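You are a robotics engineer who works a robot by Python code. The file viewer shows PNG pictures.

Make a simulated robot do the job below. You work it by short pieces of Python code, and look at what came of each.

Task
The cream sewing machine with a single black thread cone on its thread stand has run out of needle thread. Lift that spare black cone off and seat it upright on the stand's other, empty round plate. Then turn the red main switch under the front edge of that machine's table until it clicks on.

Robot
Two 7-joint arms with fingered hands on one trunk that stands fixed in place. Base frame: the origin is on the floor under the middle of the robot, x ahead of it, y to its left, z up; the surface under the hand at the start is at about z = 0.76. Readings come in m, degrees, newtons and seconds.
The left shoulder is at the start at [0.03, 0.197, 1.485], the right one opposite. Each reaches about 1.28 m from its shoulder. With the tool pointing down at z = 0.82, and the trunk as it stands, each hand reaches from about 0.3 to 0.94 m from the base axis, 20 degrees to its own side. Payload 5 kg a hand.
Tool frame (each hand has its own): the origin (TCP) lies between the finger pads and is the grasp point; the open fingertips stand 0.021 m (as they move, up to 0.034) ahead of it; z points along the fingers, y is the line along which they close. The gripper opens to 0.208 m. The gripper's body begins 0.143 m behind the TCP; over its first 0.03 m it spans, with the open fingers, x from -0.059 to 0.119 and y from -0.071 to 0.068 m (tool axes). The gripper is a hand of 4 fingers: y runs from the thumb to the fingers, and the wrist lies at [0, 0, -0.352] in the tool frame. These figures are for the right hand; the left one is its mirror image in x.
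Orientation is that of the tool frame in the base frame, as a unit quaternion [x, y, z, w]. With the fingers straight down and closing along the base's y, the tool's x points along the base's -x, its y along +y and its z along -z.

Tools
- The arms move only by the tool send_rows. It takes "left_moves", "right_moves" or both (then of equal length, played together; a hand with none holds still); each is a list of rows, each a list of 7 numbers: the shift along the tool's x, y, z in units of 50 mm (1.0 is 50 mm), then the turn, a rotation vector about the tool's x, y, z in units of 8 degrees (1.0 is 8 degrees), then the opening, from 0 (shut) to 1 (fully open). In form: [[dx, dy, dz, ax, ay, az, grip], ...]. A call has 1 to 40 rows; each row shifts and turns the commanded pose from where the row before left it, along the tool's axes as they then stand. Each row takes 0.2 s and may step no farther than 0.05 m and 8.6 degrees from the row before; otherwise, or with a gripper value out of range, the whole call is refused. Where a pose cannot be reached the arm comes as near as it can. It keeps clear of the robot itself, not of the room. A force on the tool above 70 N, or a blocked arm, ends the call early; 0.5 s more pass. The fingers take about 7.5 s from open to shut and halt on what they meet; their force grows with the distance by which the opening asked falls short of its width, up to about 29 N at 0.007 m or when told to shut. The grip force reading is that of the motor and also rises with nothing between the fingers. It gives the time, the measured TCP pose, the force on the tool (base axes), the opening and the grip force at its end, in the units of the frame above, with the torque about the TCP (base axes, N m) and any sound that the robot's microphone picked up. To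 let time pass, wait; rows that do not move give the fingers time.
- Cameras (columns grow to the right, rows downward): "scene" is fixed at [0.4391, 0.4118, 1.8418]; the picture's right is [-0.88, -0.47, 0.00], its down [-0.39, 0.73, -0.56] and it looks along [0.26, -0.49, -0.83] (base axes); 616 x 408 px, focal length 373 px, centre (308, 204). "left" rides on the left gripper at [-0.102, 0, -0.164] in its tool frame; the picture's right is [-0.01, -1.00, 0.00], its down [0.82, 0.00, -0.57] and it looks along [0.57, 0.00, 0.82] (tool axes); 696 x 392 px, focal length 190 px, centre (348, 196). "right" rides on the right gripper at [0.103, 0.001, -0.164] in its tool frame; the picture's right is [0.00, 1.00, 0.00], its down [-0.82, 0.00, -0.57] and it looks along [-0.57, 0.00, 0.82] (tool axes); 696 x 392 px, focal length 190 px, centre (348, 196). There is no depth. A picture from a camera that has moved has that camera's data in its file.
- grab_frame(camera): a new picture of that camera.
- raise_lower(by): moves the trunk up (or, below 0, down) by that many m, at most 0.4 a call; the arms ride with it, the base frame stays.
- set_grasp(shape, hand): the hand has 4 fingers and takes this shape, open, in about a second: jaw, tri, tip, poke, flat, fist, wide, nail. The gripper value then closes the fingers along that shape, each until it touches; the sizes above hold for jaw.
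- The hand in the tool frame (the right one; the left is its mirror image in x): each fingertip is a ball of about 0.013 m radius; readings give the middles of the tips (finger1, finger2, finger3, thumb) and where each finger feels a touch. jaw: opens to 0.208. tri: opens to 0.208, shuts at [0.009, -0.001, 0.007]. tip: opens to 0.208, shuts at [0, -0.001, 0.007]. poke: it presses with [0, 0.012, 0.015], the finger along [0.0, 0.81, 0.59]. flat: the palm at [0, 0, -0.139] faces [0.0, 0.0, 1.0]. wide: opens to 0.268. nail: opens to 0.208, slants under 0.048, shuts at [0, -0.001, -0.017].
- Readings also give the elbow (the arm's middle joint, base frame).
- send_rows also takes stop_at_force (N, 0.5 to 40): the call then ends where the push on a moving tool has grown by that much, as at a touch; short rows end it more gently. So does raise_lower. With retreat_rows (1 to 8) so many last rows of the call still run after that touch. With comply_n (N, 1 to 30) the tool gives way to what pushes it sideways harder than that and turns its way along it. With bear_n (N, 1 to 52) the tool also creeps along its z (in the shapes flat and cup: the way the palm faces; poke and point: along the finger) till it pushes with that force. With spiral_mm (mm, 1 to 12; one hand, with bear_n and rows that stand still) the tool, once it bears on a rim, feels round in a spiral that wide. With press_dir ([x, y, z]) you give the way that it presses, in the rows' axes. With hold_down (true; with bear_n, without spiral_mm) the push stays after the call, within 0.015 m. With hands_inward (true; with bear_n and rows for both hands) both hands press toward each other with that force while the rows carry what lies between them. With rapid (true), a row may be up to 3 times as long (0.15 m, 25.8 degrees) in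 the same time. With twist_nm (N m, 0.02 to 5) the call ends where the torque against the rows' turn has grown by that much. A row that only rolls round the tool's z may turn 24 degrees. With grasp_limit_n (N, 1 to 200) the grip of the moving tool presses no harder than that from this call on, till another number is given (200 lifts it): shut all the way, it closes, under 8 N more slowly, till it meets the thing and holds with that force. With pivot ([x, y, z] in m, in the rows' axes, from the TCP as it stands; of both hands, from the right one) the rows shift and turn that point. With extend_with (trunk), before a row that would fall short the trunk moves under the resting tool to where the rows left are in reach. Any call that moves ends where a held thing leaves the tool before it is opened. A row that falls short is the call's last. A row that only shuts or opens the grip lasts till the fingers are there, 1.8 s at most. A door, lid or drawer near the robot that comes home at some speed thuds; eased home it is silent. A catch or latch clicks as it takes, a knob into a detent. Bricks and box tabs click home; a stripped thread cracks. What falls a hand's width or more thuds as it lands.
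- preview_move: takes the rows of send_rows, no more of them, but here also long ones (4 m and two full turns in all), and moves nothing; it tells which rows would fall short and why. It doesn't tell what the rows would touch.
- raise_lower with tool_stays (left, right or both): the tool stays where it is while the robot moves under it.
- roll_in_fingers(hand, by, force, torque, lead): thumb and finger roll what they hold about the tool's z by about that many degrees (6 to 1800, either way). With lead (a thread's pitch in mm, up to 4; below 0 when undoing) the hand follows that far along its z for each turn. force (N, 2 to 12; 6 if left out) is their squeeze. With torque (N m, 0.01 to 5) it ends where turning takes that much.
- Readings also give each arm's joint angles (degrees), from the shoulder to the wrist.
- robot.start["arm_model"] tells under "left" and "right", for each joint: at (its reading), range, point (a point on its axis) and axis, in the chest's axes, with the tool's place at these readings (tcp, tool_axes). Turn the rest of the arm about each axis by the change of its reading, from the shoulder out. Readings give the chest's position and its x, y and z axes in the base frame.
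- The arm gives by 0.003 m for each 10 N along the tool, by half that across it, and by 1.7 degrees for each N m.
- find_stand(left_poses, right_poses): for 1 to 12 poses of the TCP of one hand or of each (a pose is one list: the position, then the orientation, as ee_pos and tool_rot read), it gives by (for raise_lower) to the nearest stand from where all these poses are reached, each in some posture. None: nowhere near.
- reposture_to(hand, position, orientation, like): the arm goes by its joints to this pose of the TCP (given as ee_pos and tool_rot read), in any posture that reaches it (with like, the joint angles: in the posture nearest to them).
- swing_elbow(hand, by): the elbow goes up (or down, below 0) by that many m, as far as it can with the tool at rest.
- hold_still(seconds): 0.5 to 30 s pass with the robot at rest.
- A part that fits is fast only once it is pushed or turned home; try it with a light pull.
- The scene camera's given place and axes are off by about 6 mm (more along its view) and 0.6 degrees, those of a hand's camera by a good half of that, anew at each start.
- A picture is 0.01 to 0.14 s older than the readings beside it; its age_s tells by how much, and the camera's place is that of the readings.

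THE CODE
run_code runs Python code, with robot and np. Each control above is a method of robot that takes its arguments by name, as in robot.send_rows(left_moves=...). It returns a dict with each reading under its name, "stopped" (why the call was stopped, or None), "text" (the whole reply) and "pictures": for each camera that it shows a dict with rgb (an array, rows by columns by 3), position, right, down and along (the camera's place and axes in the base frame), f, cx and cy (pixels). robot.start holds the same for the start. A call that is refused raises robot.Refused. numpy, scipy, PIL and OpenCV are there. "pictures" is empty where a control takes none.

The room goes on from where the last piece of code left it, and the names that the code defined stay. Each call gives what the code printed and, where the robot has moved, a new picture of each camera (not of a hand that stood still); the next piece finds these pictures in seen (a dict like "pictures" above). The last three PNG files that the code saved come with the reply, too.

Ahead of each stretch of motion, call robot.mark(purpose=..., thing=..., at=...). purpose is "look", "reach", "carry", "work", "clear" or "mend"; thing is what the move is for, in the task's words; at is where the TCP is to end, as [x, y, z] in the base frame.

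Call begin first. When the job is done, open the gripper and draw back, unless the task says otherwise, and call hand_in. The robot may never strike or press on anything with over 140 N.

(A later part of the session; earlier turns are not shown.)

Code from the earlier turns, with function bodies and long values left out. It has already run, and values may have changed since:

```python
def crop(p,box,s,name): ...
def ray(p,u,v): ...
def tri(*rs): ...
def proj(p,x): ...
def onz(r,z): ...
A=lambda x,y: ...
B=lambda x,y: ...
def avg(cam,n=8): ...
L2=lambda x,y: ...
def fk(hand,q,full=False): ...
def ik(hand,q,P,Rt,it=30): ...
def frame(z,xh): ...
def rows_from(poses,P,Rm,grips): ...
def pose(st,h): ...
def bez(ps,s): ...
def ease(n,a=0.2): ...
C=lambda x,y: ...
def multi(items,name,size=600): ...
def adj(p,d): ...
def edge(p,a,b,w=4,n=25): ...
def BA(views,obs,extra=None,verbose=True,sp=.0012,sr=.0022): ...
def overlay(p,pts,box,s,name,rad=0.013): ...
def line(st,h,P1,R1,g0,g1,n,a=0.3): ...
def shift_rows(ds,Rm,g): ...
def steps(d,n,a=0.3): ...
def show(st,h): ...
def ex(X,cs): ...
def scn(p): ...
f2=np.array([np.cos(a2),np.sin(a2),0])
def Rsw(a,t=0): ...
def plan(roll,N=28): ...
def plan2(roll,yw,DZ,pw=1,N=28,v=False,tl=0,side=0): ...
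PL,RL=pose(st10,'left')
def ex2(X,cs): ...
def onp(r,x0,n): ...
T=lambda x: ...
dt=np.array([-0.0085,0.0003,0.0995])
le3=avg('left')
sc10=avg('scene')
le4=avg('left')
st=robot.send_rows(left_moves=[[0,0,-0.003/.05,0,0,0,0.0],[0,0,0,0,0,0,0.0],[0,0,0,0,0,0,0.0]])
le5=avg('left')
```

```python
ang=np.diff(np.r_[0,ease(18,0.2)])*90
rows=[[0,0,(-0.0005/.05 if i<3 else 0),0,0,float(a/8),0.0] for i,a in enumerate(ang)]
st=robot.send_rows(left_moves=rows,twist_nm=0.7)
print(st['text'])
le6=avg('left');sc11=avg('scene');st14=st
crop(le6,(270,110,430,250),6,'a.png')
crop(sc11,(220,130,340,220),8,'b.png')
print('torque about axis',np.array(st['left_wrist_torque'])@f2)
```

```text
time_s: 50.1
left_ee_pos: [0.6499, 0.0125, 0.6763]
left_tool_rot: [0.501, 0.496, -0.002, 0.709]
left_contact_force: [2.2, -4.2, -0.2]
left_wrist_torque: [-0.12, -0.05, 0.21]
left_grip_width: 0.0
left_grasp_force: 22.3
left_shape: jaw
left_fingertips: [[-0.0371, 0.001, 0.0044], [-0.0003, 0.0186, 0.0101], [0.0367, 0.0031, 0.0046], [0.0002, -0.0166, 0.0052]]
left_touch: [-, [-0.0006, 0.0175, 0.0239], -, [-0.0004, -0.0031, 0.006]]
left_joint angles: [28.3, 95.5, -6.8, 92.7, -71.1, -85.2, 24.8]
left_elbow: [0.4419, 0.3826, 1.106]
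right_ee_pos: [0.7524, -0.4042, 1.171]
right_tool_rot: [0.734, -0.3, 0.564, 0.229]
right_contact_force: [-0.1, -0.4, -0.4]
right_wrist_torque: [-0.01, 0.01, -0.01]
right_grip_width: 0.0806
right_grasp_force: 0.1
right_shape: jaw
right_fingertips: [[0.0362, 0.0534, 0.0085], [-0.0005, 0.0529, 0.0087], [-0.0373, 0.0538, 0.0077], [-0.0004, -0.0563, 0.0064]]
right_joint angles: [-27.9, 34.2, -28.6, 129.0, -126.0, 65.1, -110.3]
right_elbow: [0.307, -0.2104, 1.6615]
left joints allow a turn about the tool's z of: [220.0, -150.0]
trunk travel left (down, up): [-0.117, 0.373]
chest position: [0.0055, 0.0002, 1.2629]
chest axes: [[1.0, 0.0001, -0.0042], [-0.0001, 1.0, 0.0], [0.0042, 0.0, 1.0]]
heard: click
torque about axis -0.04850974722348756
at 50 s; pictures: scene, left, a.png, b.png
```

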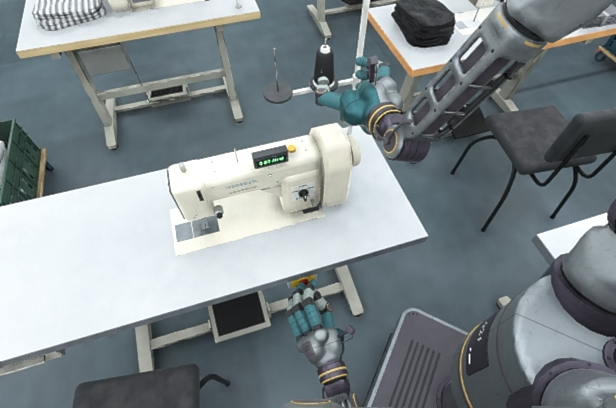

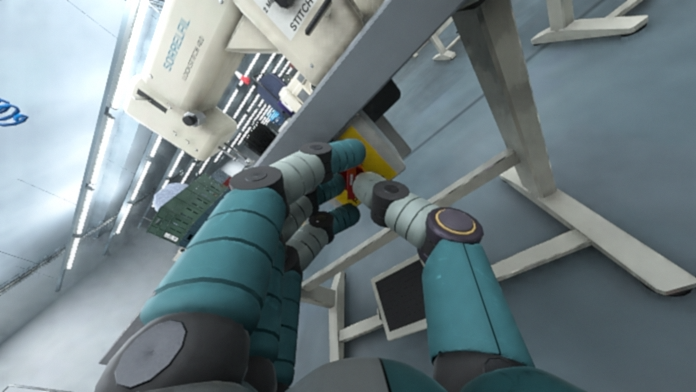

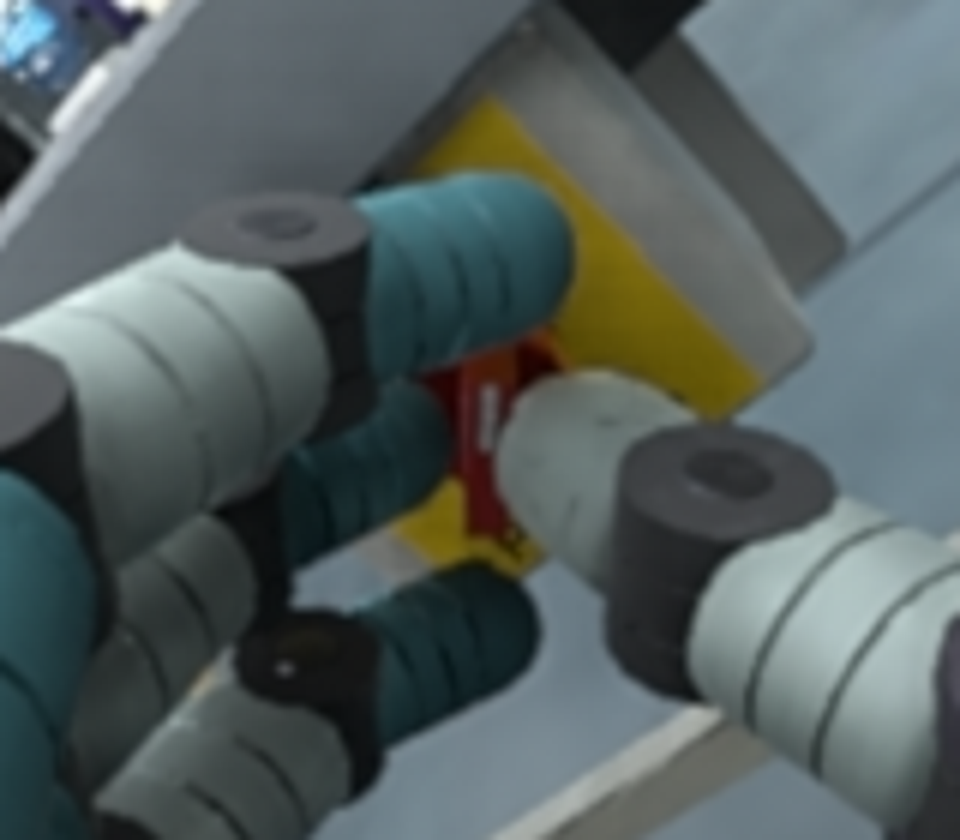

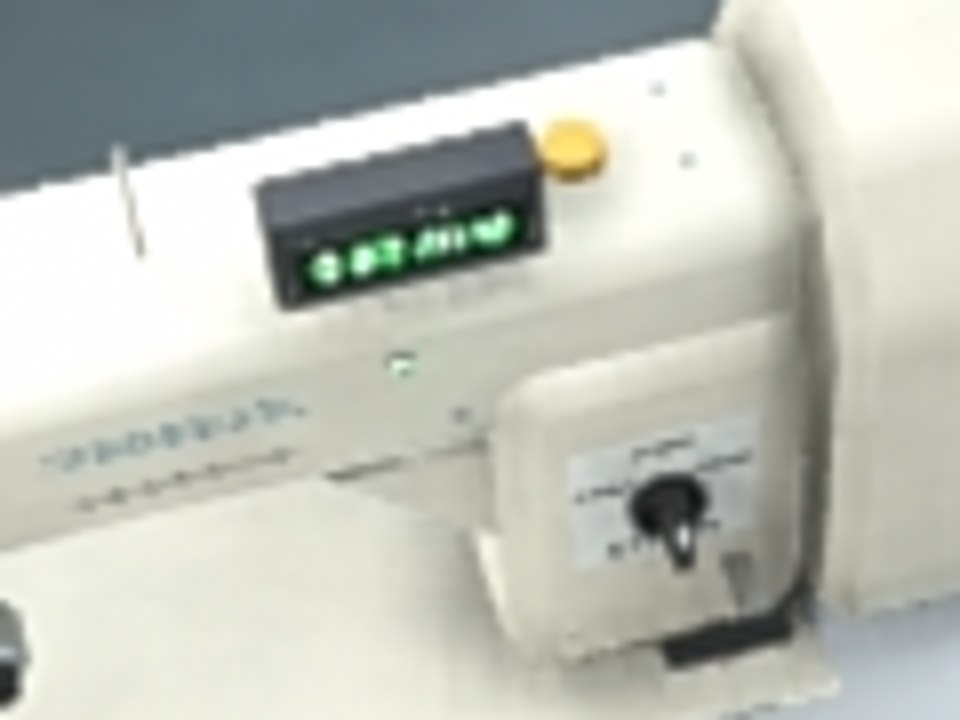

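```python
robot.mark(purpose="clear",thing="red main switch",at=(np.array(st['left_ee_pos'])-0.13*f2).tolist())
rows=[[0,0,0,0,0,0,0.17]]+shift_rows(steps([0,0,-0.13],9),np.eye(3),np.linspace(.17,.4,9))
st=robot.send_rows(left_moves=rows)
print(st['text'])
le7=avg('left');sc12=avg('scene');ri9=avg('right')
multi([(le7,(350,130),45),(sc12,(300,110),80),(ri9,(345,140),60)],'a.png',480)
```

```text
time_s: 54.0
left_ee_pos: [0.5618, 0.108, 0.6775]
left_tool_rot: [0.502, 0.497, -0.003, 0.708]
left_contact_force: [0.4, 0.3, -0.2]
left_wrist_torque: [0.01, -0.03, -0.04]
left_grip_width: 0.0811
left_grasp_force: 0.0
left_shape: jaw
left_fingertips: [[-0.0376, 0.0546, 0.008], [-0.0001, 0.0539, 0.0078], [0.037, 0.0539, 0.0091], [0.0005, -0.0556, 0.0057]]
left_joint angles: [36.0, 93.2, -14.5, 97.8, -79.5, -92.4, 22.4]
left_elbow: [0.4081, 0.4409, 1.1032]
right_ee_pos: [0.7524, -0.4038, 1.17]
right_tool_rot: [0.734, -0.298, 0.566, 0.228]
right_contact_force: [0.3, -0.4, -0.2]
right_wrist_torque: [0.02, 0.03, 0.01]
right_grip_width: 0.0806
right_grasp_force: 0.1
right_shape: jaw
right_fingertips: [[0.0362, 0.0534, 0.0085], [-0.0005, 0.0529, 0.0087], [-0.0373, 0.0538, 0.0077], [-0.0004, -0.0563, 0.0064]]
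right_joint angles: [-27.9, 34.3, -28.6, 129.0, -126.0, 65.0, -110.3]
right_elbow: [0.307, -0.2104, 1.6615]
left joints allow a turn about the tool's z of: [200.0, -150.0]
trunk travel left (down, up): [-0.118, 0.372]
chest position: [0.0049, 0.0014, 1.2639]
chest axes: [[1.0, 0.0, -0.0036], [0.0, 1.0, -0.0006], [0.0036, 0.0006, 1.0]]
at 54 s; pictures: scene, left, a.png
```

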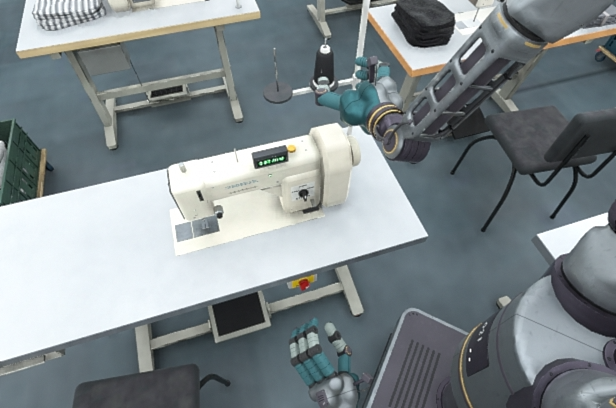

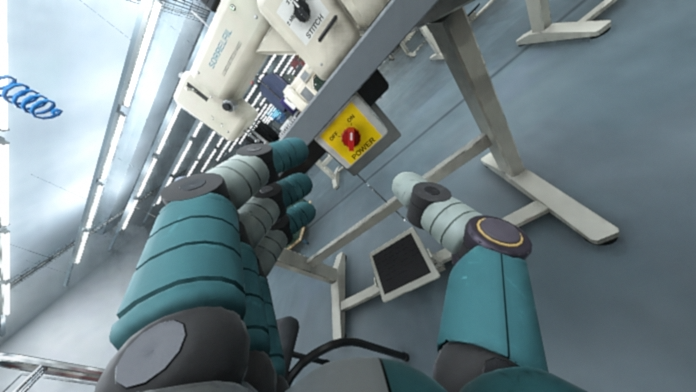

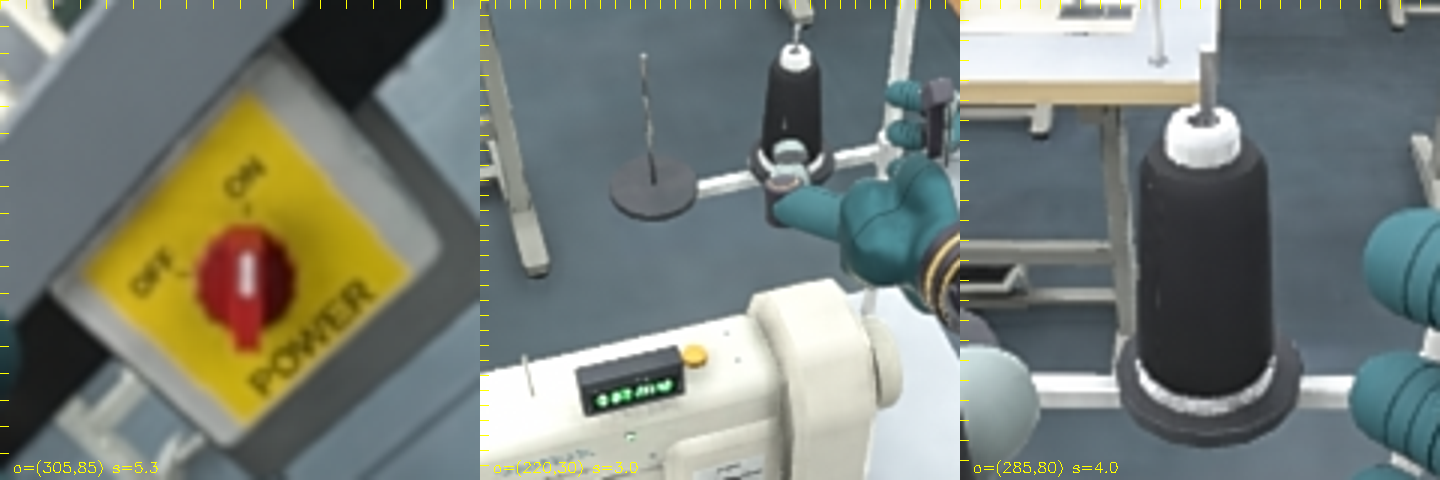

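Request:
hand_in()

```text
Handed in.
```

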